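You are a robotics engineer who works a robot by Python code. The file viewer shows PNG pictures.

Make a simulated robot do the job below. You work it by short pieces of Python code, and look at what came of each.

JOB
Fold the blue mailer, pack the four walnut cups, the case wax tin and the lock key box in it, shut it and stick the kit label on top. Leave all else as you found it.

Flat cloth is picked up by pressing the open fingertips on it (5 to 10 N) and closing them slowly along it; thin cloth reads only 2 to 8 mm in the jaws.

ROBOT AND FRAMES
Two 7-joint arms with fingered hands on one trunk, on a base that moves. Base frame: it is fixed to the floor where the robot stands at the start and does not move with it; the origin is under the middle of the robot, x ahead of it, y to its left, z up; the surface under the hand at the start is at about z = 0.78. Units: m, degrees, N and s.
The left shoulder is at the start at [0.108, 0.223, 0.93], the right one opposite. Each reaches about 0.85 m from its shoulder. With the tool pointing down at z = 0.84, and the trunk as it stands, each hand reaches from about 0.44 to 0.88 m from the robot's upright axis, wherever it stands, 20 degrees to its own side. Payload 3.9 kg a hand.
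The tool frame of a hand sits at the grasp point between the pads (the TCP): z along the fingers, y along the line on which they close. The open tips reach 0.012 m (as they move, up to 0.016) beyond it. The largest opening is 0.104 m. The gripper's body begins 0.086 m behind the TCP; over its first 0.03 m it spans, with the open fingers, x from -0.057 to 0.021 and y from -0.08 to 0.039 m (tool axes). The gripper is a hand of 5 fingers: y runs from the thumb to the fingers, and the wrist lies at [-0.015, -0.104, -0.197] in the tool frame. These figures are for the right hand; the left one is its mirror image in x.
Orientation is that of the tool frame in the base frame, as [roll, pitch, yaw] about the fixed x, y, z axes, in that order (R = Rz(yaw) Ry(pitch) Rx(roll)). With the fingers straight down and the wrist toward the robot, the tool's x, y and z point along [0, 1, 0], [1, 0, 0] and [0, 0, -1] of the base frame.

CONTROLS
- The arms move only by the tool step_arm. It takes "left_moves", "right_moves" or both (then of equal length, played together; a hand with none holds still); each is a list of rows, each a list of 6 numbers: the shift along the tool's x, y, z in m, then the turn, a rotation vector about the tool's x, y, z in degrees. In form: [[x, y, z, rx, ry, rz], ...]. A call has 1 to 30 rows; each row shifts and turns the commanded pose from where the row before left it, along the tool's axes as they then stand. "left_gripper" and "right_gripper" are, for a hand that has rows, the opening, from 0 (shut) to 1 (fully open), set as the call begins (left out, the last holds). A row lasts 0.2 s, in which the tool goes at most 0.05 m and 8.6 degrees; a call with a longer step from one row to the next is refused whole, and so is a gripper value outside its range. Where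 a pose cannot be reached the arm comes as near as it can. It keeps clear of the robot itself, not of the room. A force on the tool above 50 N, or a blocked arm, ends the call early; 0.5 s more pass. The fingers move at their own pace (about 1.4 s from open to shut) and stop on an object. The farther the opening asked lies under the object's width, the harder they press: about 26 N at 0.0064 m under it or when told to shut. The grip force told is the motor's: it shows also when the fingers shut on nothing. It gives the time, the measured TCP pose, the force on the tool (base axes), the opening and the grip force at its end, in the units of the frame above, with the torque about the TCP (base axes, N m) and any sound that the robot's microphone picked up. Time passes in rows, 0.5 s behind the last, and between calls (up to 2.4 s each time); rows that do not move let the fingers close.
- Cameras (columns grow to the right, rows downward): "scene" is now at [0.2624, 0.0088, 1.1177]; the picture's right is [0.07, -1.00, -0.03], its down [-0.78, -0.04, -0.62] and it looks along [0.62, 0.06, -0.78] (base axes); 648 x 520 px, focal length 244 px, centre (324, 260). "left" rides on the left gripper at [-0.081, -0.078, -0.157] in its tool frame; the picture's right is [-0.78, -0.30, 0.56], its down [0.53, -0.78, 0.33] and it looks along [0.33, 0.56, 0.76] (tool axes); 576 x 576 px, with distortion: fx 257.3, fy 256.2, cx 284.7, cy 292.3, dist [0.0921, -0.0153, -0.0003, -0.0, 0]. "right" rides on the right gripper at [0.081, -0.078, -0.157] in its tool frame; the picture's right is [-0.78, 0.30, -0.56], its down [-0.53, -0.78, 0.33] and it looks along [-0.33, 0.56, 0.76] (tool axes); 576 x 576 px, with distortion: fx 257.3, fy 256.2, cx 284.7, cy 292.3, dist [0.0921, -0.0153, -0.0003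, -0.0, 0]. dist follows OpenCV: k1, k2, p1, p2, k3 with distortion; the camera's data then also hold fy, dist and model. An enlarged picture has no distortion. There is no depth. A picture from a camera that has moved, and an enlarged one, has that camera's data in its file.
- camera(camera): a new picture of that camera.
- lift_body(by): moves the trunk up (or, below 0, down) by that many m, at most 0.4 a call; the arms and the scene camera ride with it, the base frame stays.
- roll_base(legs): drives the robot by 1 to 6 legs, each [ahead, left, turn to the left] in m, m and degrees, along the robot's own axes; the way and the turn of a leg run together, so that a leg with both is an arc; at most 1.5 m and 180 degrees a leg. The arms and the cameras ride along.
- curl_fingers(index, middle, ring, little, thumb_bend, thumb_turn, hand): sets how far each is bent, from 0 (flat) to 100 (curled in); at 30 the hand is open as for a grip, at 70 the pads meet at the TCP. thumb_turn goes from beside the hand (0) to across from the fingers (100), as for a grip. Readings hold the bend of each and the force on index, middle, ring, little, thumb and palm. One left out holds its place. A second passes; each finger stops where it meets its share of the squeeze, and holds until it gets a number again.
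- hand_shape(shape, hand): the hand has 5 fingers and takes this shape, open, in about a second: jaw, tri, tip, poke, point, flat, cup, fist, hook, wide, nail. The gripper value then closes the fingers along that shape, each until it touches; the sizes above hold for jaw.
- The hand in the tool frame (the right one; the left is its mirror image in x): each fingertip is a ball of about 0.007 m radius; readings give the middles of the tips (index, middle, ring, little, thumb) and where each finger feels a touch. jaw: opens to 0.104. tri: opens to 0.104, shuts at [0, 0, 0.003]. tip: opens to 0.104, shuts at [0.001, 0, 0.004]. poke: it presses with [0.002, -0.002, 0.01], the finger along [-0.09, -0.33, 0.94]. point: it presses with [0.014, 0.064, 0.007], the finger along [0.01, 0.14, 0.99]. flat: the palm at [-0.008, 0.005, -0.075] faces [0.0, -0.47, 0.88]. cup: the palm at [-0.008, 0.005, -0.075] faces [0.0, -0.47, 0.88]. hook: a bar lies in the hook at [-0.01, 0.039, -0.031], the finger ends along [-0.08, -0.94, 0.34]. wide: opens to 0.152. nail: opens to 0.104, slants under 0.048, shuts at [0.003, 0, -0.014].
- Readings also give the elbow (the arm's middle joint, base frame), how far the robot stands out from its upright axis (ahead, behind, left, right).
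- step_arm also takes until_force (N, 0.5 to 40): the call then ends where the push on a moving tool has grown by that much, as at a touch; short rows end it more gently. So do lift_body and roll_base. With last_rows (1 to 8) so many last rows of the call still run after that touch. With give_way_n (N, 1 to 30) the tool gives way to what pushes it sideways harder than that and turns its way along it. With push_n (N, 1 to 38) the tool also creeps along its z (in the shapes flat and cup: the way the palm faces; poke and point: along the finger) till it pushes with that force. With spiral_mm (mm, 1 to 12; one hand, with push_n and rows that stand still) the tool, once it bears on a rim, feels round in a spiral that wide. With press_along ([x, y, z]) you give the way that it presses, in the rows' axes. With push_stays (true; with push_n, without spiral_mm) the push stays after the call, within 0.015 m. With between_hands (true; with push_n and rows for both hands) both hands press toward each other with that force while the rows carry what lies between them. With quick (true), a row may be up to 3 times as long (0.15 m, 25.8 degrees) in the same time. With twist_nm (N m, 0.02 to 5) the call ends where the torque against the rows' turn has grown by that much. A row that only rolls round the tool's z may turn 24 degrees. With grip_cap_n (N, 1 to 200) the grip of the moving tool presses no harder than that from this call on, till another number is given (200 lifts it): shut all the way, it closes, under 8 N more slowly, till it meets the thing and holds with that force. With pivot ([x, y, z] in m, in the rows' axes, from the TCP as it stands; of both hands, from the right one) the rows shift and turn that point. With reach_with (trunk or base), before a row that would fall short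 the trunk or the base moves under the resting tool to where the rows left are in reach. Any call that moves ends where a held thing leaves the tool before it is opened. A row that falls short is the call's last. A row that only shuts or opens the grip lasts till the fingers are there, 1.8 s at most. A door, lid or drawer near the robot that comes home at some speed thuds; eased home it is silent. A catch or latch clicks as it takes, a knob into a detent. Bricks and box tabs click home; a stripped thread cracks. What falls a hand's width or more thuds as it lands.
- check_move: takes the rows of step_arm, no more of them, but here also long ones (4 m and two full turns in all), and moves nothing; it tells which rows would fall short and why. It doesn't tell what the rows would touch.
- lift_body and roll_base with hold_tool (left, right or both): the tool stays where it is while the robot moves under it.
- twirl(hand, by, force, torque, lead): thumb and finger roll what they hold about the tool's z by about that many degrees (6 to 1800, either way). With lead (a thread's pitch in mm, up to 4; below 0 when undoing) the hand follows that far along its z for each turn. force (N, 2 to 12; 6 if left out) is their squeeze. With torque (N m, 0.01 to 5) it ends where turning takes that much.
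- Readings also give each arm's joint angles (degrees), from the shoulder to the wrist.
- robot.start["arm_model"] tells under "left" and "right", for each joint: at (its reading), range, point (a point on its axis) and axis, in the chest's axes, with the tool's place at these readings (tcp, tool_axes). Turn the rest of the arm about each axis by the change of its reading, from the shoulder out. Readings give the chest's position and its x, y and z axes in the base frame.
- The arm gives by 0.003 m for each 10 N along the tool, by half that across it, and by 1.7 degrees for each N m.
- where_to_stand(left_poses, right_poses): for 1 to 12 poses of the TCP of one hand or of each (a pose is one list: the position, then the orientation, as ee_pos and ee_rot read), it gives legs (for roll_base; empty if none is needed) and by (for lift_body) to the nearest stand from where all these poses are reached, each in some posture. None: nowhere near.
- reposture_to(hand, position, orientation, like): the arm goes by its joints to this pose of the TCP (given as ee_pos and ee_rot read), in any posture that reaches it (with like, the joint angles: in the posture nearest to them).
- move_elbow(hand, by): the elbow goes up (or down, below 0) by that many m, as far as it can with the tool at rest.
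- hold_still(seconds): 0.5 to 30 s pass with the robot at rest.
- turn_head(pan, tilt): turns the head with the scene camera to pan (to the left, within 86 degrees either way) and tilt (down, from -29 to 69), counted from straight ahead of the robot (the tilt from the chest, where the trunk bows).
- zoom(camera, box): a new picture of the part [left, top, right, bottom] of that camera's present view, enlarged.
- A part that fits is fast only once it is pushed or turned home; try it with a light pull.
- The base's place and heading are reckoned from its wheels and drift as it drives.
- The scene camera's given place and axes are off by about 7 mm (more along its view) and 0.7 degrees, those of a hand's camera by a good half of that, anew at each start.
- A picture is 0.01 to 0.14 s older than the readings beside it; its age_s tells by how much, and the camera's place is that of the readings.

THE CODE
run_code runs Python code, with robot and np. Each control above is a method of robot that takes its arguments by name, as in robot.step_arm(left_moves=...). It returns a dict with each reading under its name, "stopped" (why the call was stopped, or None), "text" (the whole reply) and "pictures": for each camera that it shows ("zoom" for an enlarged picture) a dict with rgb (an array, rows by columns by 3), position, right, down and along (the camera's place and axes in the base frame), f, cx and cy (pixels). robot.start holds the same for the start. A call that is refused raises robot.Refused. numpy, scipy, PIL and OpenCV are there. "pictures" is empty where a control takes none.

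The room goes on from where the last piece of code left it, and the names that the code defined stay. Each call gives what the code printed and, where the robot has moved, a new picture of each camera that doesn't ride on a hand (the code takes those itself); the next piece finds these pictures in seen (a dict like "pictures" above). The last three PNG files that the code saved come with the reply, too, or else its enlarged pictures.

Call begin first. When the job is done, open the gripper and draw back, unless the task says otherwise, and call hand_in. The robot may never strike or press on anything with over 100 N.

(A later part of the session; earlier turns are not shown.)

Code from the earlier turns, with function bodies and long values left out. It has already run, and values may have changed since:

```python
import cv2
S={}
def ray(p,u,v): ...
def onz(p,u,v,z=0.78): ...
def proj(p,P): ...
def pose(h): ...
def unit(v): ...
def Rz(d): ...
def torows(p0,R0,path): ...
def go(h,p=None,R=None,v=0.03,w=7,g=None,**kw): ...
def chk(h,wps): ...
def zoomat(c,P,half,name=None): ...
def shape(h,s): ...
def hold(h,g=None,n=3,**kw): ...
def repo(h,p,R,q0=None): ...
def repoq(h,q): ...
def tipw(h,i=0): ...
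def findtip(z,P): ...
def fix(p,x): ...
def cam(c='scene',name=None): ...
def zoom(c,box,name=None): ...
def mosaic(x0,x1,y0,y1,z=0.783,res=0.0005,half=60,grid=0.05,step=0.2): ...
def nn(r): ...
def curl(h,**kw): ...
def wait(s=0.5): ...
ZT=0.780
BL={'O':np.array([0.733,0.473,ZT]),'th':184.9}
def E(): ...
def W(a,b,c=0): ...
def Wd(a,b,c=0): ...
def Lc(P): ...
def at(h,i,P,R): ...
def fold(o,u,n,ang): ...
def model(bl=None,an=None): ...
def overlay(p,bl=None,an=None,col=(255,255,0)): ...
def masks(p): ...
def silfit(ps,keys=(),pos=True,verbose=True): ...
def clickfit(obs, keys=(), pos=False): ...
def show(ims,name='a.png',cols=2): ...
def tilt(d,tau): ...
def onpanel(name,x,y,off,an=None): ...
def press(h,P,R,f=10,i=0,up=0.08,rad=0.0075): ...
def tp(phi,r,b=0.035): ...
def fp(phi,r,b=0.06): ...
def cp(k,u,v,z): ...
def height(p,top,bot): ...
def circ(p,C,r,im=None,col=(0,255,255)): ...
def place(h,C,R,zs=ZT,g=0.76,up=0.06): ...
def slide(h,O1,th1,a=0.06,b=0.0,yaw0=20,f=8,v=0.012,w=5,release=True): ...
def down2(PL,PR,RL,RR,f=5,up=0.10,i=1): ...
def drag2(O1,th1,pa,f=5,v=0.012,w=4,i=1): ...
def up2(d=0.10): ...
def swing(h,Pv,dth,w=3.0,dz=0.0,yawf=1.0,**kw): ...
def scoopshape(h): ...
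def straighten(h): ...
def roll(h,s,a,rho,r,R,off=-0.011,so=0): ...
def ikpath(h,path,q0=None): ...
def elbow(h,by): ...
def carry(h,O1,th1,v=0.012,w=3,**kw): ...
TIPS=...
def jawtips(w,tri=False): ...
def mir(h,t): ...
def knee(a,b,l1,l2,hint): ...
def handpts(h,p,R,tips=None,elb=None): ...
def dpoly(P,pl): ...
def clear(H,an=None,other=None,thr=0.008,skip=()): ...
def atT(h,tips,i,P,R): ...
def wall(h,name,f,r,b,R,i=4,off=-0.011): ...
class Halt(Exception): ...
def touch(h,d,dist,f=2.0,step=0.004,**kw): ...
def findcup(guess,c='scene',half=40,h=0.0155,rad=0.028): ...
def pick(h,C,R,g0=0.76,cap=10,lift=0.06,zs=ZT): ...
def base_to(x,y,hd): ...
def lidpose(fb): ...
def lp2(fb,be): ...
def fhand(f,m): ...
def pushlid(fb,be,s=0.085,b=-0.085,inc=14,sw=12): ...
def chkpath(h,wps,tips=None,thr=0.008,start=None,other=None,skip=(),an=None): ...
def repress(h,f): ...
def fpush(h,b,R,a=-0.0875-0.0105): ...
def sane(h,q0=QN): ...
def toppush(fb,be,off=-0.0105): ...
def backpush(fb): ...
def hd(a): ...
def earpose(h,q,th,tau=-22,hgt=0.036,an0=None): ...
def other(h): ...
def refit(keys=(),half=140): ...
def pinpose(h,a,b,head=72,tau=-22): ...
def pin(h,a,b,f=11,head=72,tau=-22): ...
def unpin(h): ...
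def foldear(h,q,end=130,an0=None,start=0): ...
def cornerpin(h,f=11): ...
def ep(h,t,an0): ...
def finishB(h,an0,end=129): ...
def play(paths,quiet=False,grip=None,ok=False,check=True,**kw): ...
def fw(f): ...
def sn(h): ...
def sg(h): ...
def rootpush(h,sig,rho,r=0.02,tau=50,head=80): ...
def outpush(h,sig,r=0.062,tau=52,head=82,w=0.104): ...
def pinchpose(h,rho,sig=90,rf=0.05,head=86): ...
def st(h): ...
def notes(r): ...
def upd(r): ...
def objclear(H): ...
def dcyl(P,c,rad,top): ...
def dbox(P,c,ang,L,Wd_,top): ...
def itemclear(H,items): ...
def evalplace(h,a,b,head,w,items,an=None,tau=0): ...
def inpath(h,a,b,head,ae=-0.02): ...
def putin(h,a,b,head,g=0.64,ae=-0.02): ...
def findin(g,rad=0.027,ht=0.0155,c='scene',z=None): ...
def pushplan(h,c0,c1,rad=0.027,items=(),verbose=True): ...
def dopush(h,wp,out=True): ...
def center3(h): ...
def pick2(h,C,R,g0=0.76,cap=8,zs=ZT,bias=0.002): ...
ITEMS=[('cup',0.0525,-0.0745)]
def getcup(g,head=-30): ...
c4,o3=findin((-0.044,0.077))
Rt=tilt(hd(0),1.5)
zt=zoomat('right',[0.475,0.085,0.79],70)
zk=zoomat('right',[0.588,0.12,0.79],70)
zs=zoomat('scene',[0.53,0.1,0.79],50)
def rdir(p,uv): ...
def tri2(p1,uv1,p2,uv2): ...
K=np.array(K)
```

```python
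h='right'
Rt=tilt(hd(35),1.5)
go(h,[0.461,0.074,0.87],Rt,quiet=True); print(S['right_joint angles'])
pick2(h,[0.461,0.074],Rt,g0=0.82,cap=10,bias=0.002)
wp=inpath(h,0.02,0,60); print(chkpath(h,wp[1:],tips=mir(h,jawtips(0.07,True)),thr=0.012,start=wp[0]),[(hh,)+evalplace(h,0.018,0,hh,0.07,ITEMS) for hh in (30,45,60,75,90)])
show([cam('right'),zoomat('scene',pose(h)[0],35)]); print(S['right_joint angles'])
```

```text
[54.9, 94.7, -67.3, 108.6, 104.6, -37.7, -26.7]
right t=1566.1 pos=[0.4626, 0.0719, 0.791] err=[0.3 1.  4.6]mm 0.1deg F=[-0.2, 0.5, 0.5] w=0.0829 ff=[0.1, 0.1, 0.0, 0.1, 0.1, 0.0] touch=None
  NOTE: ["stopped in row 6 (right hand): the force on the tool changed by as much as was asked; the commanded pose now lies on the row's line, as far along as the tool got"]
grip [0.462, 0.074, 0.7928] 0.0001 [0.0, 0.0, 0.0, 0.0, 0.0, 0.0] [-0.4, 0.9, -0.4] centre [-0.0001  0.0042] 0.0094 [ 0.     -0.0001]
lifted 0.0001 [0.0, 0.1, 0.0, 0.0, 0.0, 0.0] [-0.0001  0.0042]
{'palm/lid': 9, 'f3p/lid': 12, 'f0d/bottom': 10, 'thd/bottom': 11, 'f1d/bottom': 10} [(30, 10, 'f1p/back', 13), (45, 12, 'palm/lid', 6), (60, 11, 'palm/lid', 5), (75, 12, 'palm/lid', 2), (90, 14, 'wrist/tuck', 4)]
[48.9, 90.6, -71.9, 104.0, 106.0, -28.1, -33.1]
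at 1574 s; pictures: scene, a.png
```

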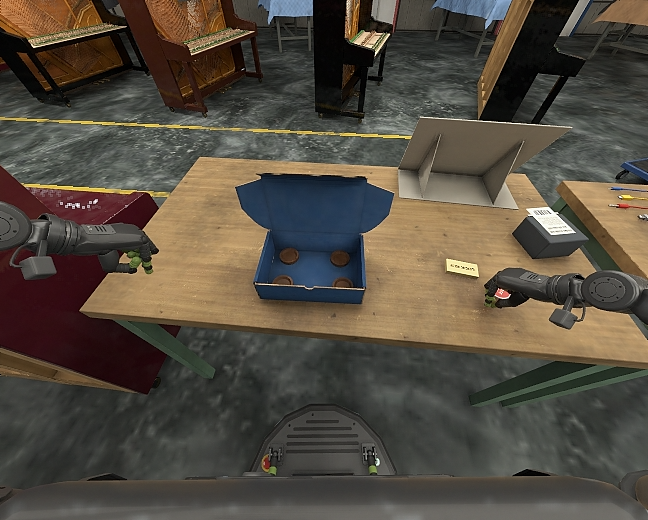

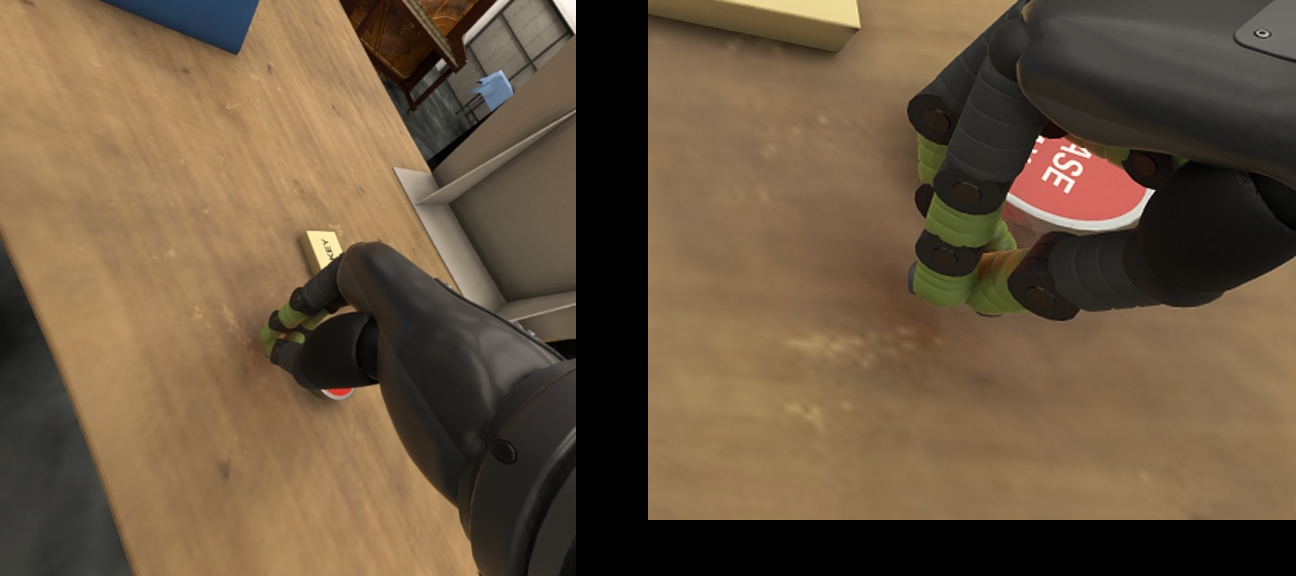

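```python
h='right'
p,R=pose(h); go(h,p+[0,0,0.06],R,v=0.012,quiet=True)
shape('right','jaw'); hold(h,0.82,3)
go(h,np.array([0.48,0.04,0.865])-0.03*hd(35),R,quiet=True)
def findtin(c,g,half):
    z=zoomat(c,[g[0],g[1],0.794],half); im=z['rgb'].astype(float); m=((im[...,0]>1.7*im[...,1])&(im[...,0]>140)).astype(np.uint8)
    m=cv2.morphologyEx(m,cv2.MORPH_CLOSE,np.ones((9,9),np.uint8)); cs=max(cv2.findContours(m,cv2.RETR_EXTERNAL,cv2.CHAIN_APPROX_NONE)[0],key=cv2.contourArea)[:,0]
    return z,cs
def fitred(z,cs,zt_):
    P=np.array([onz(z,u,v,zt_) for u,v in cs[::4]])[:,:2]; A=np.c_[2*P,np.ones(len(P))]; x=np.linalg.lstsq(A,(P**2).sum(1),rcond=None)[0]; return x[:2],np.sqrt(x[2]+x[0]**2+x[1]**2)
z1,cs1=findtin('right',(0.48,0.04),110); z2,cs2=findtin('scene',(0.48,0.04),40)
for zz in (0.794,0.798,0.802): print(zz,fitred(z1,cs1,zz),fitred(z2,cs2,zz))
def drawtips(z,h):
    im=np.ascontiguousarray(z['rgb'].copy())
    for i in range(5):
        P=tipw(h,i); uv=proj(z,P)[0]; r=0.007*z['f']/((P-z['position'])@z['along']); cv2.circle(im,(int(uv[0]*8),int(uv[1]*8)),int(r*8),(255,0,255),1,cv2.LINE_AA,3)
    return im
show([drawtips(z1,h),drawtips(z2,h)]); print(S['right_fingertips'])
```

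```text
0.794 (array([0.50133285, 0.02802423]), np.float64(0.0247534242924896)) (array([0.50373918, 0.02688255]), np.float64(0.024707535275596444))
0.798 (array([0.49853332, 0.02842591]), np.float64(0.024318772417294715)) (array([0.50138621, 0.03030931]), np.float64(0.024530442944506212))
0.802 (array([0.4957338 , 0.02882759]), np.float64(0.023884120542101143)) (array([0.49903323, 0.03373607]), np.float64(0.024353350613422538))
[[0.0062, 0.0504, 0.0037], [-0.0113, 0.0496, 0.0042], [-0.0285, 0.0511, -0.0001], [-0.0432, 0.0502, -0.0151], [-0.0005, -0.0515, 0.0039]]
at 1579 s; pictures: scene, a.png
```

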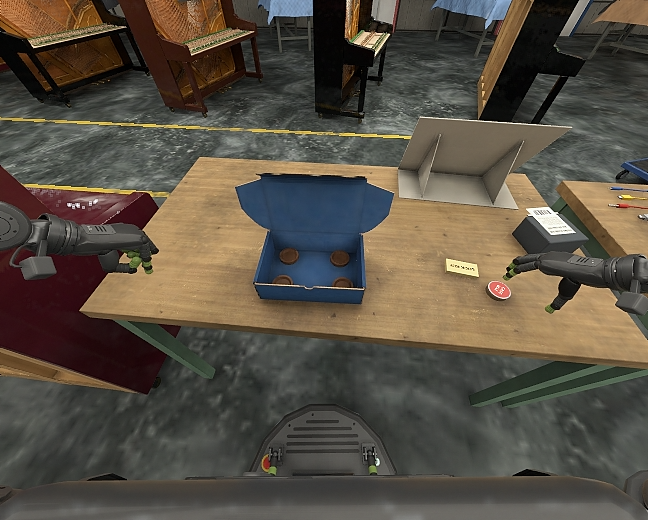

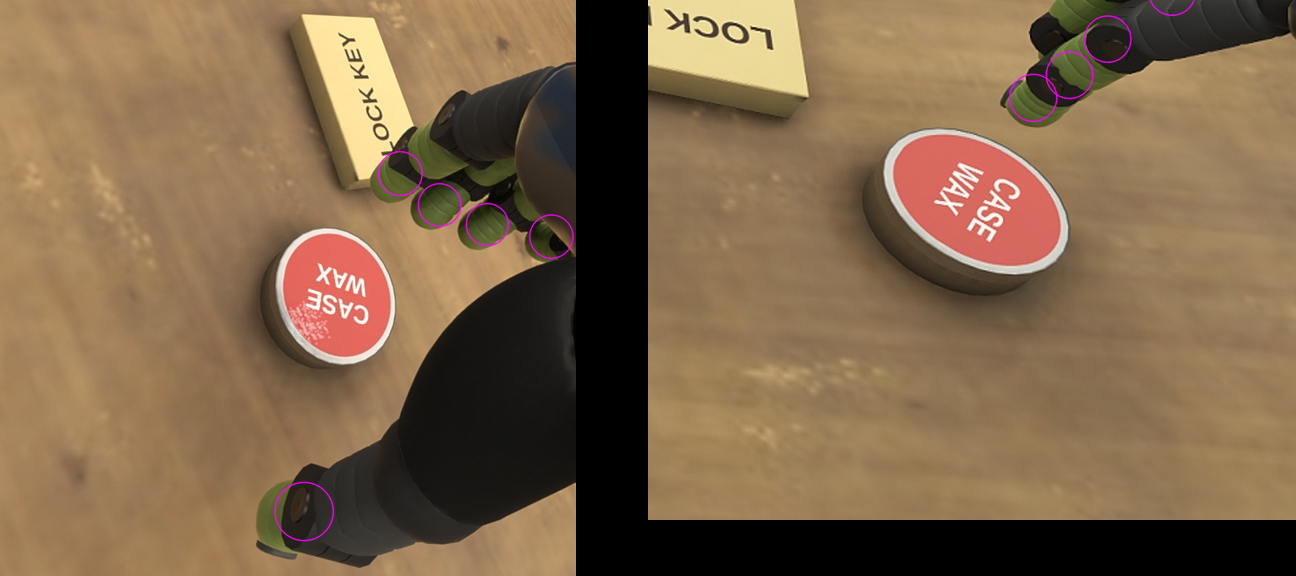

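```python
h='right'
shape('right','tri'); hold(h,0.82,2,grip_cap_n=10)
def down(h,C,R,g0,zs=ZT):
    go(h,[C[0],C[1],zs+0.06],R,g=g0,quiet=True)
    go(h,[C[0],C[1],zs+0.020],R,v=0.008,quiet=True,until_force=5)
    go(h,[C[0],C[1],zs+0.019],R,quiet=True)
    touch(h,[0,0,-1],0.012,2.0,0.002,quiet=True)
    zt=pose(h)[0][2]; go(h,[C[0],C[1],zt+0.001],R,quiet=True); return zt
Rt=tilt(hd(35),1.5); C=np.array([0.502,0.028,0])-0.005*Rt[:,0]
zt=down(h,C,Rt,0.82)
z0=zoomat('right',pose(h)[0],90)
for w in (0.066,0.060,0.056,0.052):
    hold(h,w/0.104,4); c=center3(h); print(w,S[h+'_grip_width'],S[h+'_finger forces'],np.round(c[0],4),round(c[1],4))
z1=zoomat('right',pose(h)[0],90)
show([drawtips(z0,h),drawtips(z1,h)]); print(pose(h)[0])
```

```text
right t=1586.0 pos=[0.5036, 0.0229, 0.792] err=[-2.2 -0.7  6. ]mm 0.1deg F=[-0.5, 0.2, -0.8] w=0.0843 ff=[0.0, 0.0, 0.0, 0.1, 0.1, 0.0] touch=None
  NOTE: ["stopped in row 5 (right hand): the force on the tool changed by as much as was asked; the commanded pose now lies on the row's line, as far along as the tool got"]
0.066 0.0667 [0.1, 0.0, 0.1, 0.0, 2.5, 0.1] [-0.0015 -0.001 ] 0.0415
0.06 0.0634 [0.0, 0.1, 0.1, 0.0, 3.7, 0.1] [-0.0012 -0.0009] 0.039
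0.056 0.0563 [0.0, 0.0, 0.0, 0.0, 2.6, 0.0] [ 0.0002 -0.0004] 0.0363
0.052 0.0524 [0.5, 0.0, 0.0, 0.0, 4.4, 0.0] [-0.0012 -0.0001] 0.0339
[0.5064 0.0237 0.7925]
at 1593 s; pictures: scene, a.png
```

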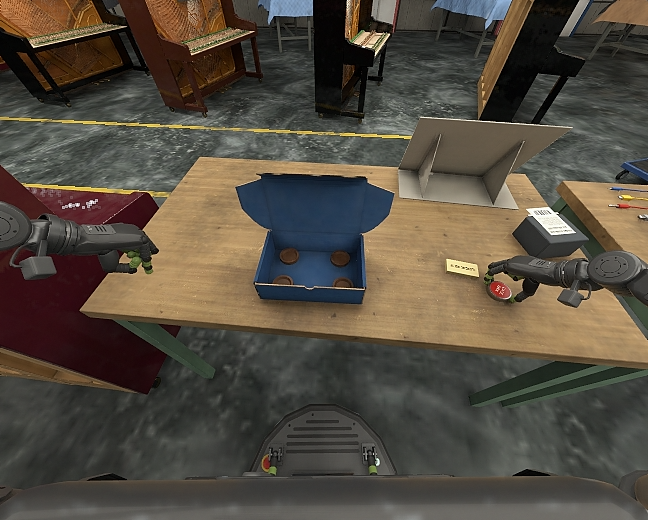

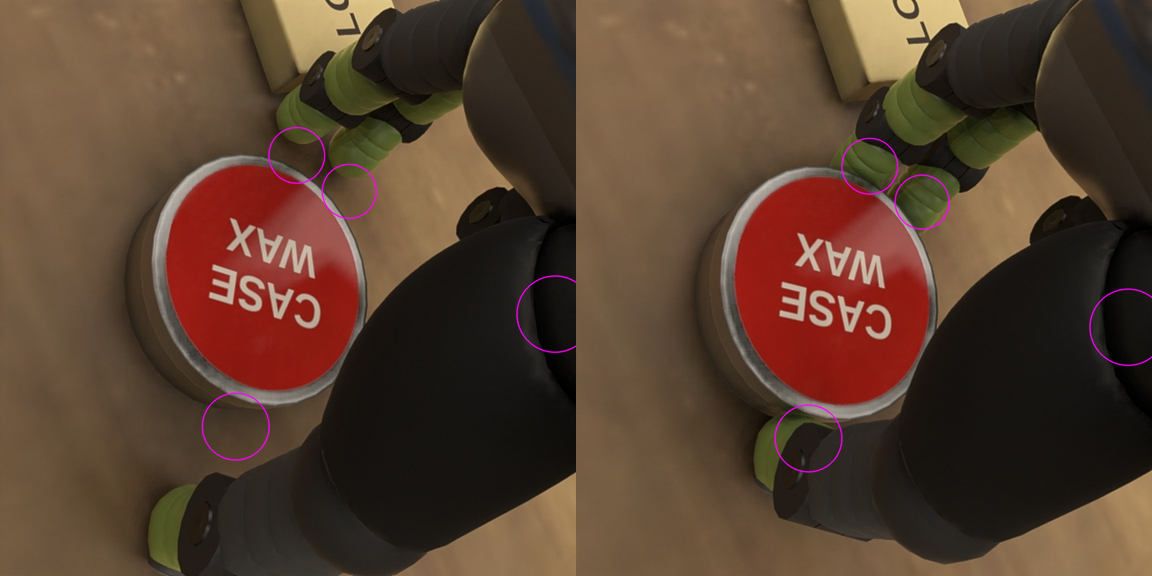

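```python
def tinoff(h):
    z=zoomat(h,pose(h)[0],90); im=z['rgb'].astype(float); m=((im[...,0]>2.2*im[...,1])&(im[...,0]>80)).astype(np.uint8)
    m=cv2.morphologyEx(m,cv2.MORPH_CLOSE,np.ones((9,9),np.uint8)); cs=cv2.convexHull(max(cv2.findContours(m,cv2.RETR_EXTERNAL,cv2.CHAIN_APPROX_NONE)[0],key=cv2.contourArea))[:,0]
    p,R=pose(h); best=None
    for zz in np.arange(p[2]-0.004,p[2]+0.0081,0.002):
        P=np.array([onz(z,u,v,zz) for u,v in cs])[:,:2]; A=np.c_[2*P,np.ones(len(P))]; x=np.linalg.lstsq(A,(P**2).sum(1),rcond=None)[0]
        print(round(zz,4),np.round(R.T@(np.array([x[0],x[1],zz])-p),4),round(np.sqrt(x[2]+x[0]**2+x[1]**2),4))
    return z
z=tinoff('right'); print(S['right_touch'],S['right_fingertips'])
```

```text
0.7885 [0.0052 0.0001 0.004 ] 0.0264
0.7905 [ 0.0062 -0.0009  0.002 ] 0.0261
0.7925 [ 0.0072 -0.0019 -0.0001] 0.0257
0.7945 [ 0.0081 -0.0029 -0.0021] 0.0254
0.7965 [ 0.0091 -0.0039 -0.0041] 0.0251
0.7985 [ 0.0101 -0.0049 -0.0062] 0.0247
0.8005 [ 0.011  -0.0059 -0.0082] 0.0244
[[0.0088, 0.0277, 0.0032], None, None, None, [0.0038, -0.0368, 0.0107]] [[0.0087, 0.0323, 0.0032], [-0.0092, 0.0328, 0.0041], [-0.0243, -0.0065, -0.0562], [-0.0355, -0.0084, -0.0616], [0.0001, -0.034, 0.0032]]
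at 1593 s; pictures: 1551_zoom.png
```

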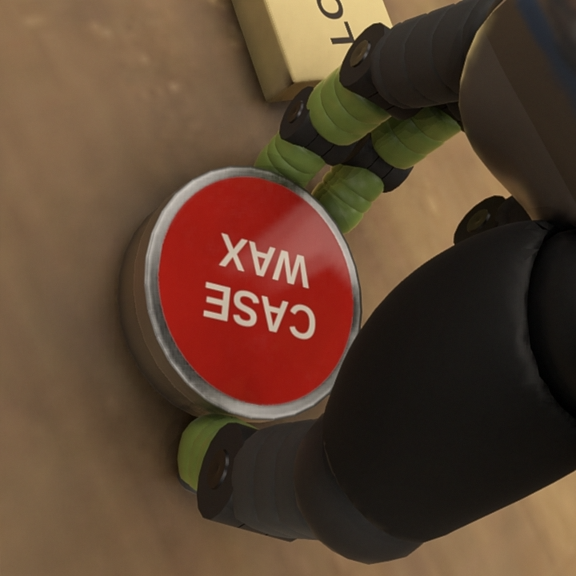

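```python
h='right'
p,R=pose(h); hold(h,0.068/0.104,4)
R2=tilt(hd(35),0); C=p+0.008*R[:,0]-0.001*R[:,1]; C[2]=0.7938
go(h,C,R2,v=0.003,quiet=True); hold(h,None,2); print(pose(h)[0],C)
for w in (0.060,0.055,0.051,0.047):
    hold(h,w/0.104,4); c=center3(h); print(w,S[h+'_grip_width'],S[h+'_finger forces'],np.round(c[0],4),round(c[1],4))
z=tinoff('right'); print(S['right_touch'],S['right_fingertips']); show([z])
```

```text
[0.5026 0.0291 0.7934] [0.50146738 0.03007699 0.7938    ]
0.06 0.0593 [0.1, 0.1, 0.1, 0.1, 0.0, 0.0] [-0.0008 -0.0002] 0.0383
0.055 0.0554 [0.1, 0.1, 0.1, 0.2, 0.0, 0.0] [ 0.0006 -0.0005] 0.0352
0.051 0.0507 [0.8, 1.1, 0.1, 0.1, 1.5, 0.0] [-0.002  -0.0002] 0.0342
0.047 0.0481 [3.2, 3.5, 0.0, 0.0, 6.4, 0.0] [-0.0025  0.0001] 0.0333
0.7894 [-0.0015  0.0005  0.004 ] 0.0257
0.7914 [-0.0005 -0.0005  0.002 ] 0.0253
0.7934 [ 0.0005 -0.0015 -0.    ] 0.025
0.7954 [ 0.0016 -0.0024 -0.002 ] 0.0247
0.7974 [ 0.0026 -0.0034 -0.004 ] 0.0244
0.7994 [ 0.0036 -0.0044 -0.006 ] 0.0241
0.8014 [ 0.0047 -0.0054 -0.008 ] 0.0238
[[0.0068, 0.0259, 0.0035], [-0.0067, 0.0273, 0.0035], None, None, [0.0001, -0.0265, 0.0032]] [[0.0085, 0.0315, 0.0043], [-0.0091, 0.0327, 0.0037], [-0.0252, -0.0046, -0.065], [-0.0373, -0.0047, -0.0697], [-0.0008, -0.0332, 0.0029]]
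at 1602 s; pictures: scene, a.png
```

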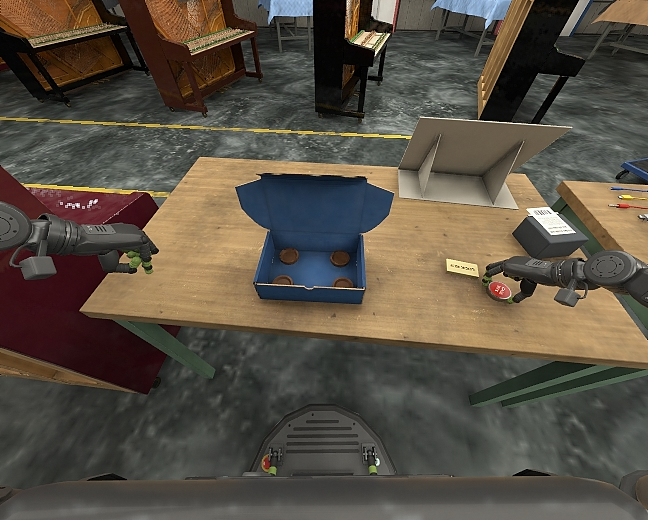

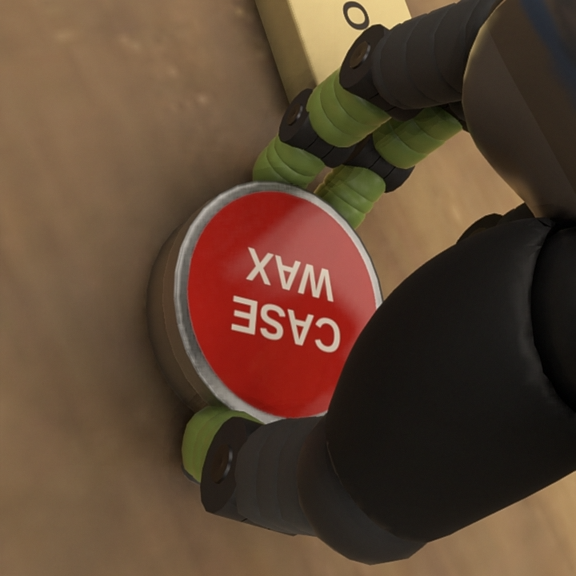

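```python
h='right'
p,R=pose(h); go(h,p+[0,0,0.01],v=0.004,quiet=True); hold(h,None,6); c=center3(h); print(S[h+'_grip_width'],S[h+'_finger forces'],np.round(c[0],4))
if S[h+'_finger forces'][4]<4 or abs(c[0][0])>0.005: raise Halt('grip')
go(h,p+[0,0.03,0.04],v=0.01,quiet=True); print(S[h+'_finger forces'],center3(h)[0])
wp=inpath(h,0.016,0,35); print(chkpath(h,wp[1:],tips=mir(h,jawtips(0.066,True)),thr=0.012,start=wp[0]))
wp=putin(h,0.016,0,35,g=0.62,ae=-0.01)
go(h,*wp[0],quiet=True)
z=zoomat('scene',W(0,0,0.03),70); show([z]); print(S['right_joint angles'])
```

```text
0.0486 [3.6, 3.9, 0.0, 0.0, 7.2, 0.0] [-0.0029  0.    ]
[3.6, 3.8, 0.0, 0.1, 7.1, 0.0] [-2.93522150e-03  3.75814207e-06]
{'f0d/bottom': 10, 'thd/bottom': 11, 'f1d/bottom': 10}
right t=1618.3 pos=[0.589, 0.5232, 0.7947] err=[-1.5  0.2  2.8]mm 0.1deg F=[0.0, 1.1, 0.6] w=0.0485 ff=[2.7, 3.9, 0.0, 0.0, 6.5, 0.1] touch=[[0.0069, 0.0265, 0.0047], [-0.0074, 0.027, 0.003], None, None, [0.0003, -0.027, 0.0033]]
  NOTE: ["stopped in row 8 (right hand): the force on the tool changed by as much as was asked; the commanded pose now lies on the row's line, as far along as the tool got"]
down [0.0153 0.0013 0.0147] [0.0, 1.1, 0.6] 0.0485
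[64.6, 57.7, -62.0, 122.8, 60.5, -67.9, 30.7]
at 1628 s; pictures: scene, a.png
```

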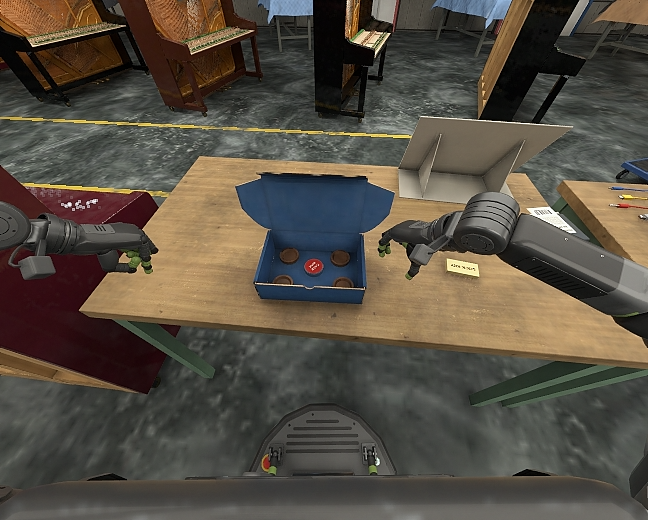

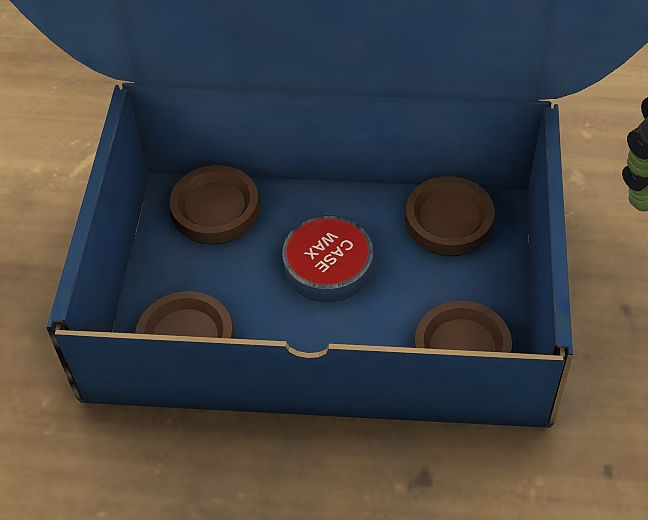

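```python
ct=Lc(onz(z,328,254,ZT+0.018))[:2]; print(ct)
Rk=tilt(Rz(73.8-90)@np.array([1.,0,0]),0)
go('right',np.array([0.577,0.10,0.875])-0.04*Rk[:,1],Rk,g=0.66,quiet=True); print(S['right_joint angles'])
dopush('left',pushplan('left',ct,(0.053,0.0),rad=0.028,items=ITEMS))
z=zoomat('scene',W(0,0,0.03),70); zk=zoomat('right',[0.577,0.10,0.79],80); show([z,zk])
```

```text
[ 0.01318722 -0.00046536]
[55.4, 75.1, -58.3, 112.9, 48.8, -66.2, 57.4]
[(16, 20, 0), (13, 0, 0), (13, 80, 10), (12, 40, 0), (12, 40, 10), (12, 60, 10)]
clear {}
[0.018  0.0009 0.0154]
at 1644 s; pictures: scene, a.png
```

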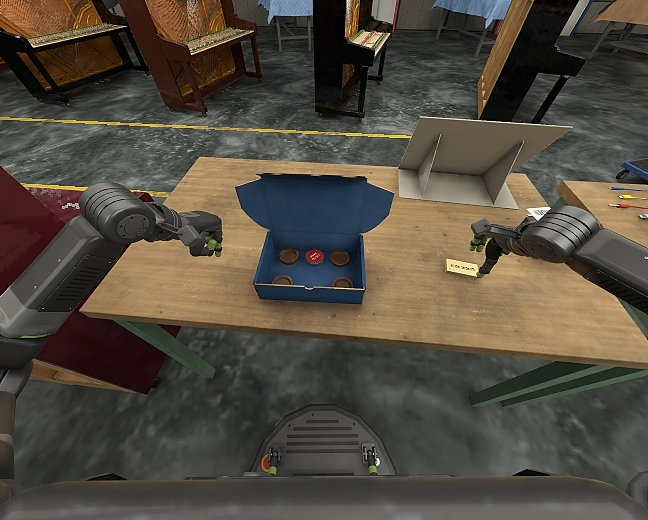

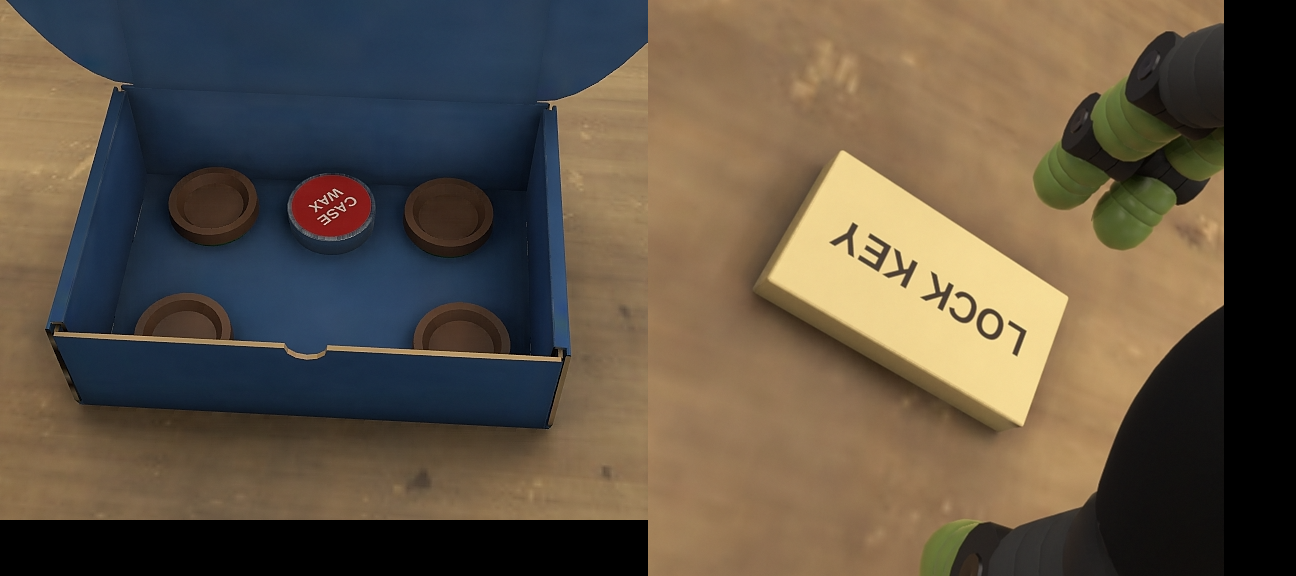

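```python
h='right'
ITEMS.append(('tin',0.052,-0.003))
Kc=np.array([onz(zk,u-648,v,0.792) for u,v in ((842,151),(1068,298),(1022,427),(755,288))]); print(np.round(Kc,4),Kc.mean(0))
go('left',[0.50,0.86,0.93],tilt(hd(-40),0),quiet=True)
C=Kc.mean(0)
zt=down(h,C,Rk,0.64)
for w in (0.052,0.046,0.042,0.038):
    hold(h,w/0.104,4); print(w,S[h+'_grip_width'],S[h+'_finger forces'])
p,R=pose(h); go(h,p+[0,0,0.01],v=0.004,quiet=True); hold(h,None,5); print(S[h+'_grip_width'],S[h+'_finger forces'],S[h+'_touch'])
wp=inpath(h,-0.028,0,85,ae=-0.028); print(chkpath(h,wp[1:],tips=mir(h,jawtips(0.056,True)),thr=0.012,start=wp[0]),evalplace(h,-0.028,0,85,0.056,ITEMS))
show([zoomat('right',pose(h)[0],110),zoomat('scene',pose(h)[0],35)])
```

```text
[[0.61   0.1356 0.792 ]
 [0.5854 0.0546 0.792 ]
 [0.5428 0.0674 0.792 ]
 [0.5644 0.1512 0.792 ]] [0.57561582 0.10219467 0.792     ]
right t=1650.8 pos=[0.577, 0.104, 0.7927] err=[0.8 0.3 4. ]mm 0.0deg F=[1.2, 1.4, -0.8] w=0.0678 ff=[0.0, 0.0, 0.0, 0.1, 0.1, 0.0] touch=None
  NOTE: ["stopped in row 5 (right hand): the force on the tool changed by as much as was asked; the commanded pose now lies on the row's line, as far along as the tool got"]
0.052 0.0515 [0.0, 0.1, 0.0, 0.1, 0.0, 0.0]
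0.046 0.0462 [0.1, 0.1, 0.0, 0.0, 0.0, 0.1]
0.042 0.0412 [0.8, 0.9, 0.0, 0.1, 1.5, 0.1]
0.038 0.0409 [4.0, 4.8, 0.0, 0.1, 8.8, 0.1]
0.0409 [4.0, 4.8, 0.0, 0.0, 8.8, 0.0] [[0.009, 0.0224, 0.0038], [-0.0093, 0.0223, 0.0043], None, None, [-0.0002, -0.0224, 0.0039]]
{'wrist/tuck': 11, 'f0d/bottom': 10, 'thd/bottom': 11, 'f1d/bottom': 10} (30, None, 9)
at 1659 s; pictures: scene, a.png
```

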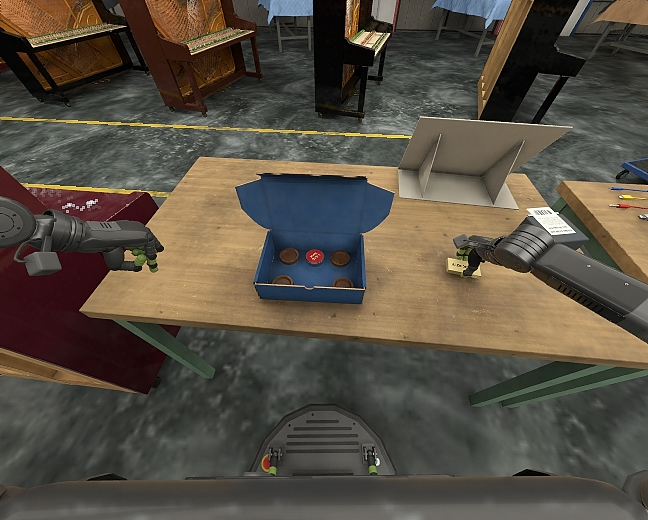

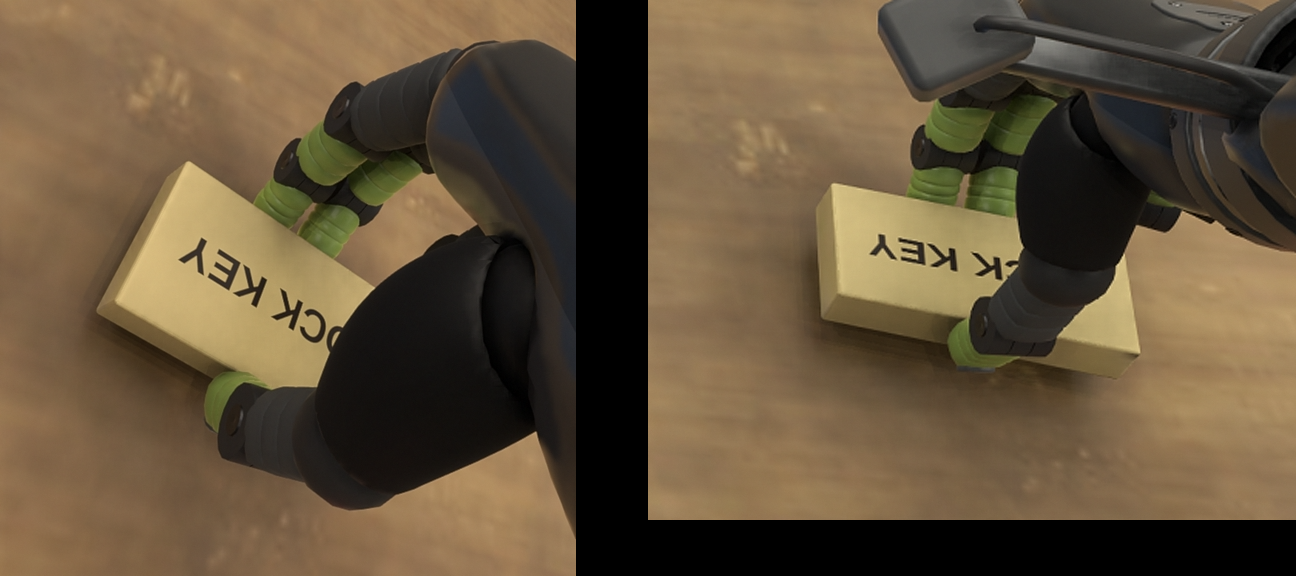

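```python
h='right'
zz=zoomat('right',pose(h)[0],110); p,R=pose(h)
E=np.array([R.T@(onz(zz,u,v,p[2]-0.001)-p) for u,v in ((188,161),(112,302))]); print(np.round(E,4))
xo=E[:,0].mean()-0.042; print('offset',xo)
a_t=-0.029+xo   # tool +x points to -a at heading 90
go(h,p+[0,0.0,0.04],v=0.01,quiet=True)
wp=putin(h,a_t,-0.002,86,g=0.54,ae=-0.025)
zr=zoomat('right',W(-0.02,0,0.01),170)
go(h,*wp[0],quiet=True)
z=zoomat('scene',W(0,0,0.03),70); show([z,zr]); print(S['right_joint angles'])
```

```text
[[ 0.0417  0.0186  0.0009]
 [ 0.0431 -0.0262  0.0009]]
offset 0.0003694799205082172
Traceback (most recent call last):
  File "code131", line 3, in putin
    wp=inpath(h,a,b,head,ae)
  File "code130", line 8, in inpath
    s=1 if h=='left' else -1; R=tilt(hd(head),0)
                                     ~~^^^^^^
  File "code81", line 3, in hd
    def hd(a): return Rz(a)@Wd(1,0)
                            ~~^^^^^
  File "code16", line 9, in Wd
    e1,e2,e3=E(); return a*e1+b*e2+c*e3
             ~^^
TypeError: 'numpy.ndarray' object is not callable
at 1661 s; pictures: scene, 1626_zoom.png
```

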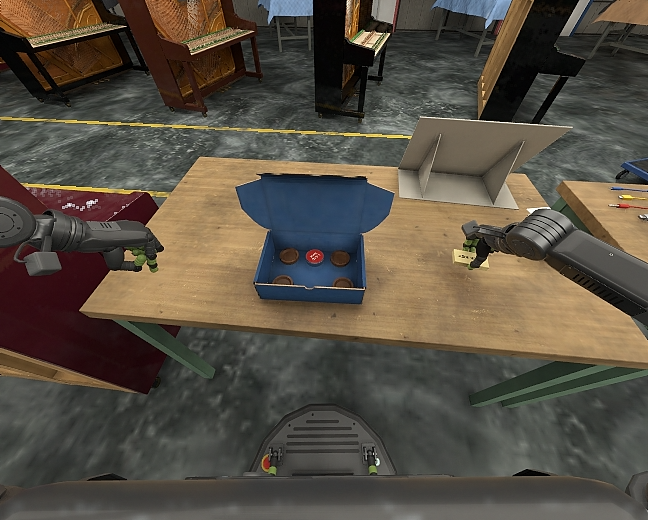

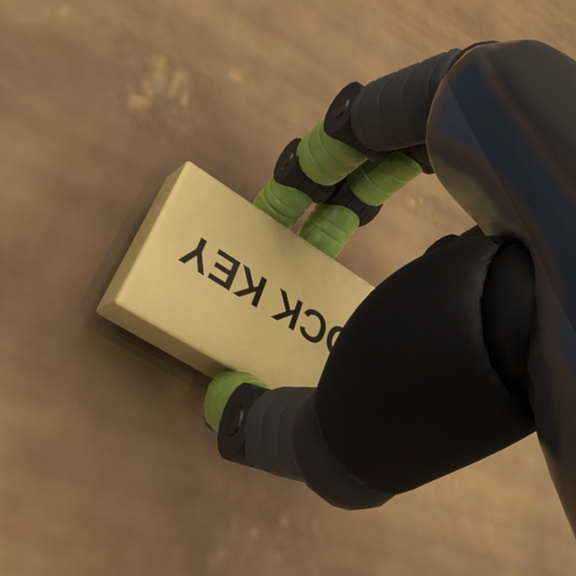

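```python
def E():
    t=np.radians(BL['th']); e1=np.array([np.cos(t),np.sin(t),0]); e3=np.array([0,0,1.]); return e1,np.cross(e3,e1),e3
print(W(0.1,0,0),Lc(W(0.1,0.05,0.02)))
h='right'
wp=putin(h,a_t,-0.002,86,g=0.54,ae=-0.025)
zr=zoomat('right',W(-0.02,0,0.01),170)
go(h,*wp[0],quiet=True)
z=zoomat('scene',W(0,0,0.03),70); show([z,zr]); print(S['right_joint angles'])
```

```text
[0.67334614 0.51534729 0.78      ] [0.1  0.05 0.02]
right t=1673.2 pos=[0.5475, 0.5249, 0.7962] err=[-0.5  1.4  7.4]mm 0.1deg F=[0.0, 0.2, 1.2] w=0.0397 ff=[4.6, 4.5, 0.0, 0.1, 9.4, 0.1] touch=[[0.0092, 0.0231, 0.0043], [-0.0095, 0.0215, 0.0039], None, None, [-0.0004, -0.0216, 0.0031]]
  NOTE: ["stopped in row 7 (right hand): the force on the tool changed by as much as was asked; the commanded pose now lies on the row's line, as far along as the tool got"]
down [-0.0262 -0.0002  0.0162] [0.0, 0.2, 1.2] 0.0397
[65.2, 52.9, -57.4, 103.6, 98.1, -73.2, -39.1]
at 1682 s; pictures: scene, a.png
```

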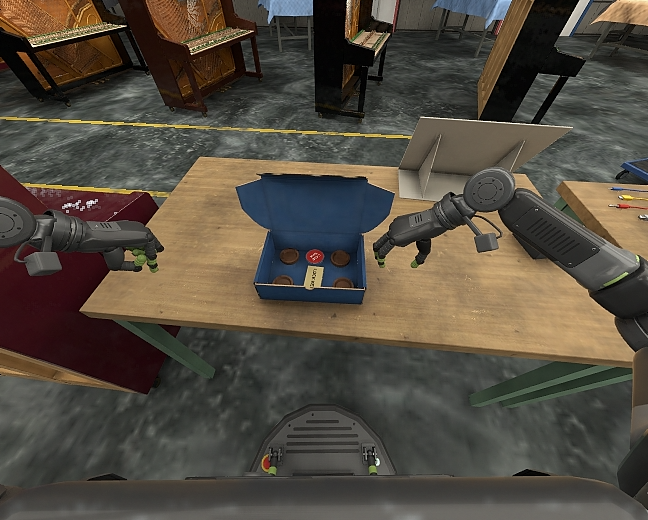

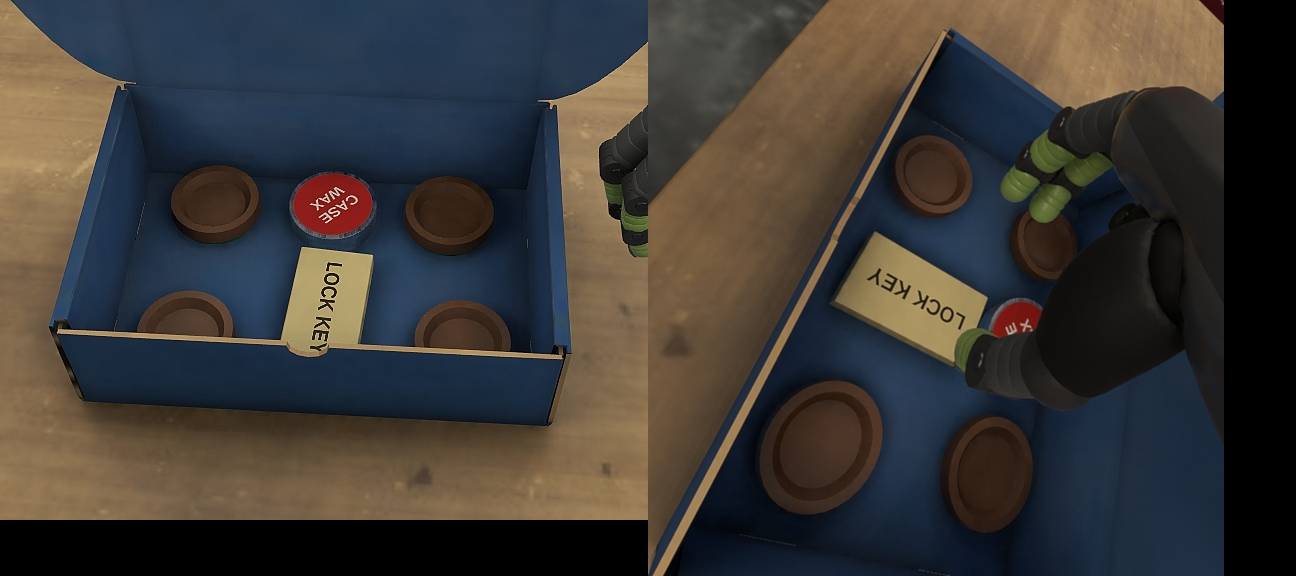

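```python
ITEMS.append(('key',-0.026,-0.002,-4))
z=refit(['back'])
def dustpose(h,phi,r=0.052,y=0.078,tau=60,head=None):
    s=sg(h); an={'d'+sn(h):phi}; head=np.interp(phi,[0,45,90,135],[100,95,80,55]) if head is None else head
    R=tilt(hd(-s*head),tau); return atT(h,TIPS['poke'],0,onpanel('d'+sn(h),r,y,-0.0088,an),R),R,an
def pokepin(h,a,b,head=50,tau=10):
    R=tilt(hd(-sg(h)*head),tau); P=W(a,b,0); P[2]=ZT+0.003+0.007; return atT(h,TIPS['poke'],0,P,R),R
for head in (30,50,70):
    for tau in (0,10,20):
        p,R=pokepin('right',0.004,-0.05,head,tau); H=handpts('right',p,R,mir('right',TIPS['poke']))
        print(head,tau,{k:v for k,v in clear(H,None,None,0.015).items() if 'bottom' not in k and 'table' not in k},round(itemclear(H,ITEMS)*1000))
p,R=pokepin('right',0.004,-0.05); HO=handpts('right',p,R,mir('right',TIPS['poke']))
for phi in (0,20,45,70,90,115,135,145):
    p,R,an=dustpose('left',phi); print(phi,np.round(Lc(p),3),clear(handpts('left',p,R,mir('left',TIPS['poke'])),an,HO,0.008),robot.check_move(left_moves=torows(*pose('left'),[(p,R)]))['text'][:22])
```

```text
O [0.5729 0.5235 0.78  ] th 355.33 {'back': np.float64(86.6)}
30 0 {} 9
30 10 {} 4
30 20 {'wrist/front': 11, 'wrist/eFm': 14, 'wrist/sm': 9, 'wrist/km': 6, 'f3k/im': 12, 'f3d/im': 14, 'wrist/im': 7} -1
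50 0 {} 9
50 10 {} 4
50 20 {'wrist/sm': 8, 'th0/km': 11, 'palm/km': 14, 'wrist/km': 7, 'th0/im': 10, 'palm/im': 15, 'f3k/im': 14, 'f3d/im': 14, 'wrist/im': 12} -1
70 0 {} 10
70 10 {'th0/im': 14} 6
70 20 {'th0/eFm': 10, 'th0/sm': 9, 'wrist/sm': 14, 'th0/km': 0, 'palm/km': 14, 'wrist/km': 13, 'th0/im': -1} 2
0 [0.108 0.176 0.159] {'f0p/dp': 7, 'f1p/dp': -2, 'f0d/dp': 1, 'f1k/dp': -1, 'f1d/dp': -1, 'hands': (218, 'f0d', 'f0p')} left hand would fall s
20 [0.09  0.176 0.16 ] {'f1p/dp': 4, 'f0d/dp': 1, 'f1k/dp': 4, 'f1d/dp': 5, 'hands': (211, 'f0d', 'f0p')} left hand would fall s
45 [0.069 0.167 0.161] {'f0d/dp': 0, 'hands': (196, 'f0d', 'f0p')} left hand would fall s
70 [0.053 0.15  0.162] {'f0d/dp': -1, 'hands': (177, 'f0d', 'f0p')} every row is in reach

90 [0.046 0.133 0.163] {'f0d/dp': -2, 'hands': (160, 'f0d', 'f0p')} every row is in reach

115 [0.047 0.111 0.163] {'f0d/dp': -2, 'hands': (140, 'f0d', 'f0p')} every row is in reach

135 [0.054 0.094 0.162] {'f0d/dp': -3, 'hands': (128, 'f0d', 'f0p')} every row is in reach

145 [0.06  0.087 0.162] {'f0d/dp': -4, 'hands': (124, 'f0d', 'f0p')} every row is in reach
at 1682 s; pictures: scene, 1647_zoom.png
```

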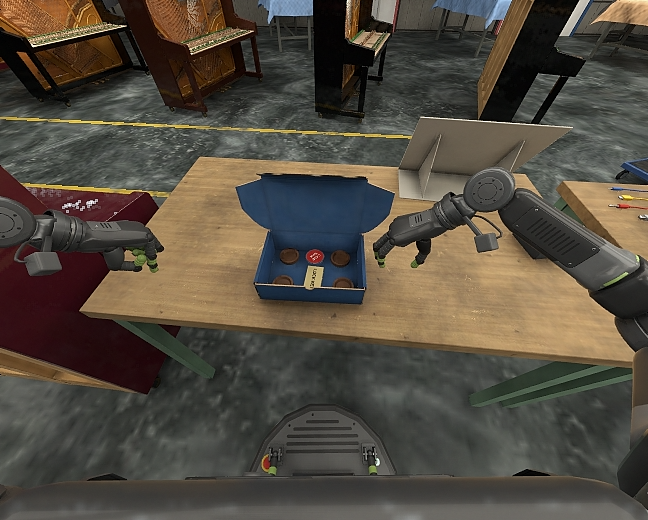

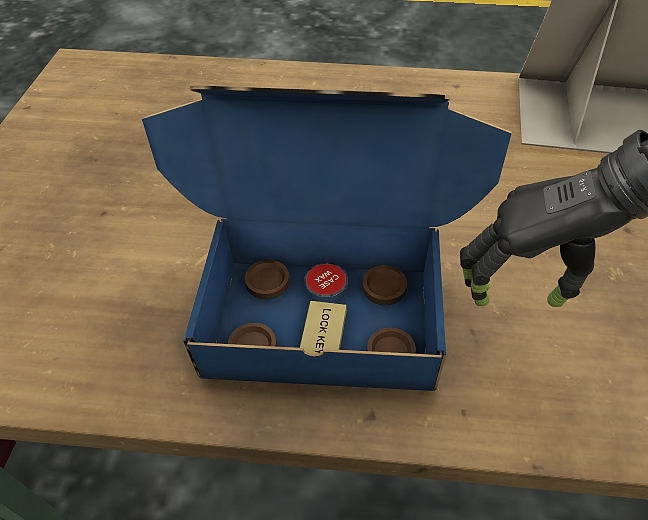

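```python
for tau in (45,60):
  for heads in ([80,80,75,55],[88,85,75,55]):
    print(tau,heads)
    for phi in (0,20,45,70,90,115,135,145):
        p,R,an=dustpose('left',phi,tau=tau,head=np.interp(phi,[0,45,90,135],heads)); print(' ',phi,clear(handpts('left',p,R,TIPS['poke']),an,None,0.008),robot.check_move(left_moves=torows(*pose('left'),[(p,R)]))['text'][:120].split('\n')[0])
```

```text
45 [80, 80, 75, 55]
  0 {'thd/dp': 2, 'f0p/dp': -7, 'f1p/dp': 3, 'f0d/dp': -9, 'f1k/dp': 3, 'th1/dp': -1, 'f1d/dp': 3} every row is in reach
  20 {'thd/dp': 6, 'f0p/dp': -3, 'f1p/dp': 6, 'f0d/dp': -3, 'f1k/dp': 6, 'th1/dp': 3, 'f1d/dp': 7} every row is in reach
  45 {'f0p/dp': 5, 'f1p/dp': 7, 'f0d/dp': -2, 'f1k/dp': 8} every row is in reach
  70 {'f1p/dp': 7, 'f0d/dp': -2, 'f1k/dp': 8} every row is in reach
  90 {'f1p/dp': 6, 'f0d/dp': -2, 'f1k/dp': 6, 'f1d/dp': 7} every row is in reach
  115 {'f1p/dp': 5, 'f0d/dp': -2, 'f1k/dp': 5, 'f1d/dp': 6} every row is in reach
  135 {'f2k/dp': 7, 'f1p/dp': 3, 'f2d/dp': 8, 'f0d/dp': -2, 'f2p/dp': 7, 'f1k/dp': 4, 'f1d/dp': 4} every row is in reach
  145 {'f2k/dp': 2, 'f1p/dp': 2, 'f2d/dp': 3, 'f0d/dp': -2, 'f2p/dp': 2, 'f1k/dp': 2, 'f1d/dp': 3} every row is in reach
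45 [88, 85, 75, 55]
  0 {'thd/dp': 3, 'f0p/dp': -6, 'f1p/dp': 4, 'f0d/dp': -7, 'f1k/dp': 5, 'th1/dp': 0, 'f1d/dp': 5} left hand would fall short: row 1 (row 1: the arm is stretched; short by 0.016 m and 4.0 degrees; the last pose is in re
  20 {'thd/dp': 7, 'f0p/dp': -1, 'f1p/dp': 6, 'f0d/dp': -2, 'f1k/dp': 7, 'th1/dp': 5, 'f1d/dp': 7} every row is in reach
  45 {'f0p/dp': 7, 'f1p/dp': 7, 'f0d/dp': -2, 'f1k/dp': 8} every row is in reach
  70 {'f1p/dp': 7, 'f0d/dp': -2, 'f1k/dp': 7, 'f1d/dp': 8} every row is in reach
  90 {'f1p/dp': 6, 'f0d/dp': -2, 'f1k/dp': 6, 'f1d/dp': 7} every row is in reach
  115 {'f1p/dp': 5, 'f0d/dp': -2, 'f1k/dp': 5, 'f1d/dp': 6} every row is in reach
  135 {'f2k/dp': 7, 'f1p/dp': 3, 'f2d/dp': 8, 'f0d/dp': -2, 'f2p/dp': 7, 'f1k/dp': 4, 'f1d/dp': 4} every row is in reach
  145 {'f2k/dp': 2, 'f1p/dp': 2, 'f2d/dp': 3, 'f0d/dp': -2, 'f2p/dp': 2, 'f1k/dp': 2, 'f1d/dp': 3} every row is in reach
60 [80, 80, 75, 55]
  0 {'thd/dp': 2, 'f0p/dp': 3, 'f1p/dp': 2, 'f0d/dp': -8, 'f1k/dp': 3, 'th1/dp': -1, 'f1d/dp': 3} left hand would fall short: row 1 (row 1: the arm is stretched; short by 0.006 m and 2.0 degrees; the last pose is in re
  20 {'thd/dp': 6, 'f0p/dp': 7, 'f0d/dp': -2, 'th1/dp': 3} every row is in reach
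  45 {'f0d/dp': -2} every row is in reach
  70 {'f0d/dp': -2} every row is in reach
  90 {'f0d/dp': -2} every row is in reach
  115 {'f0d/dp': -2} every row is in reach
  135 {'f0d/dp': -2} every row is in reach
  145 {'f0d/dp': -2} every row is in reach
60 [88, 85, 75, 55]
  0 {'thd/dp': 3, 'f0p/dp': 4, 'f1p/dp': 5, 'f0d/dp': -6, 'f1k/dp': 5, 'th1/dp': 0, 'f1d/dp': 6} left hand would fall short: row 1 (row 1: the arm is stretched; short by 0.029 m and 8.0 degrees; the last pose is in re
  20 {'thd/dp': 8, 'f0d/dp': -2, 'th1/dp': 5} left hand would fall short: row 1 (row 1: the arm is stretched; short by 0.012 m and 3.0 degrees; the last pose is in re
  45 {'f0d/dp': -2} every row is in reach
  70 {'f0d/dp': -2} every row is in reach
  90 {'f0d/dp': -2} every row is in reach
  115 {'f0d/dp': -2} every row is in reach
  135 {'f0d/dp': -2} every row is in reach
  145 {'f0d/dp': -2} every row is in reach
at 1682 s; pictures: scene
```

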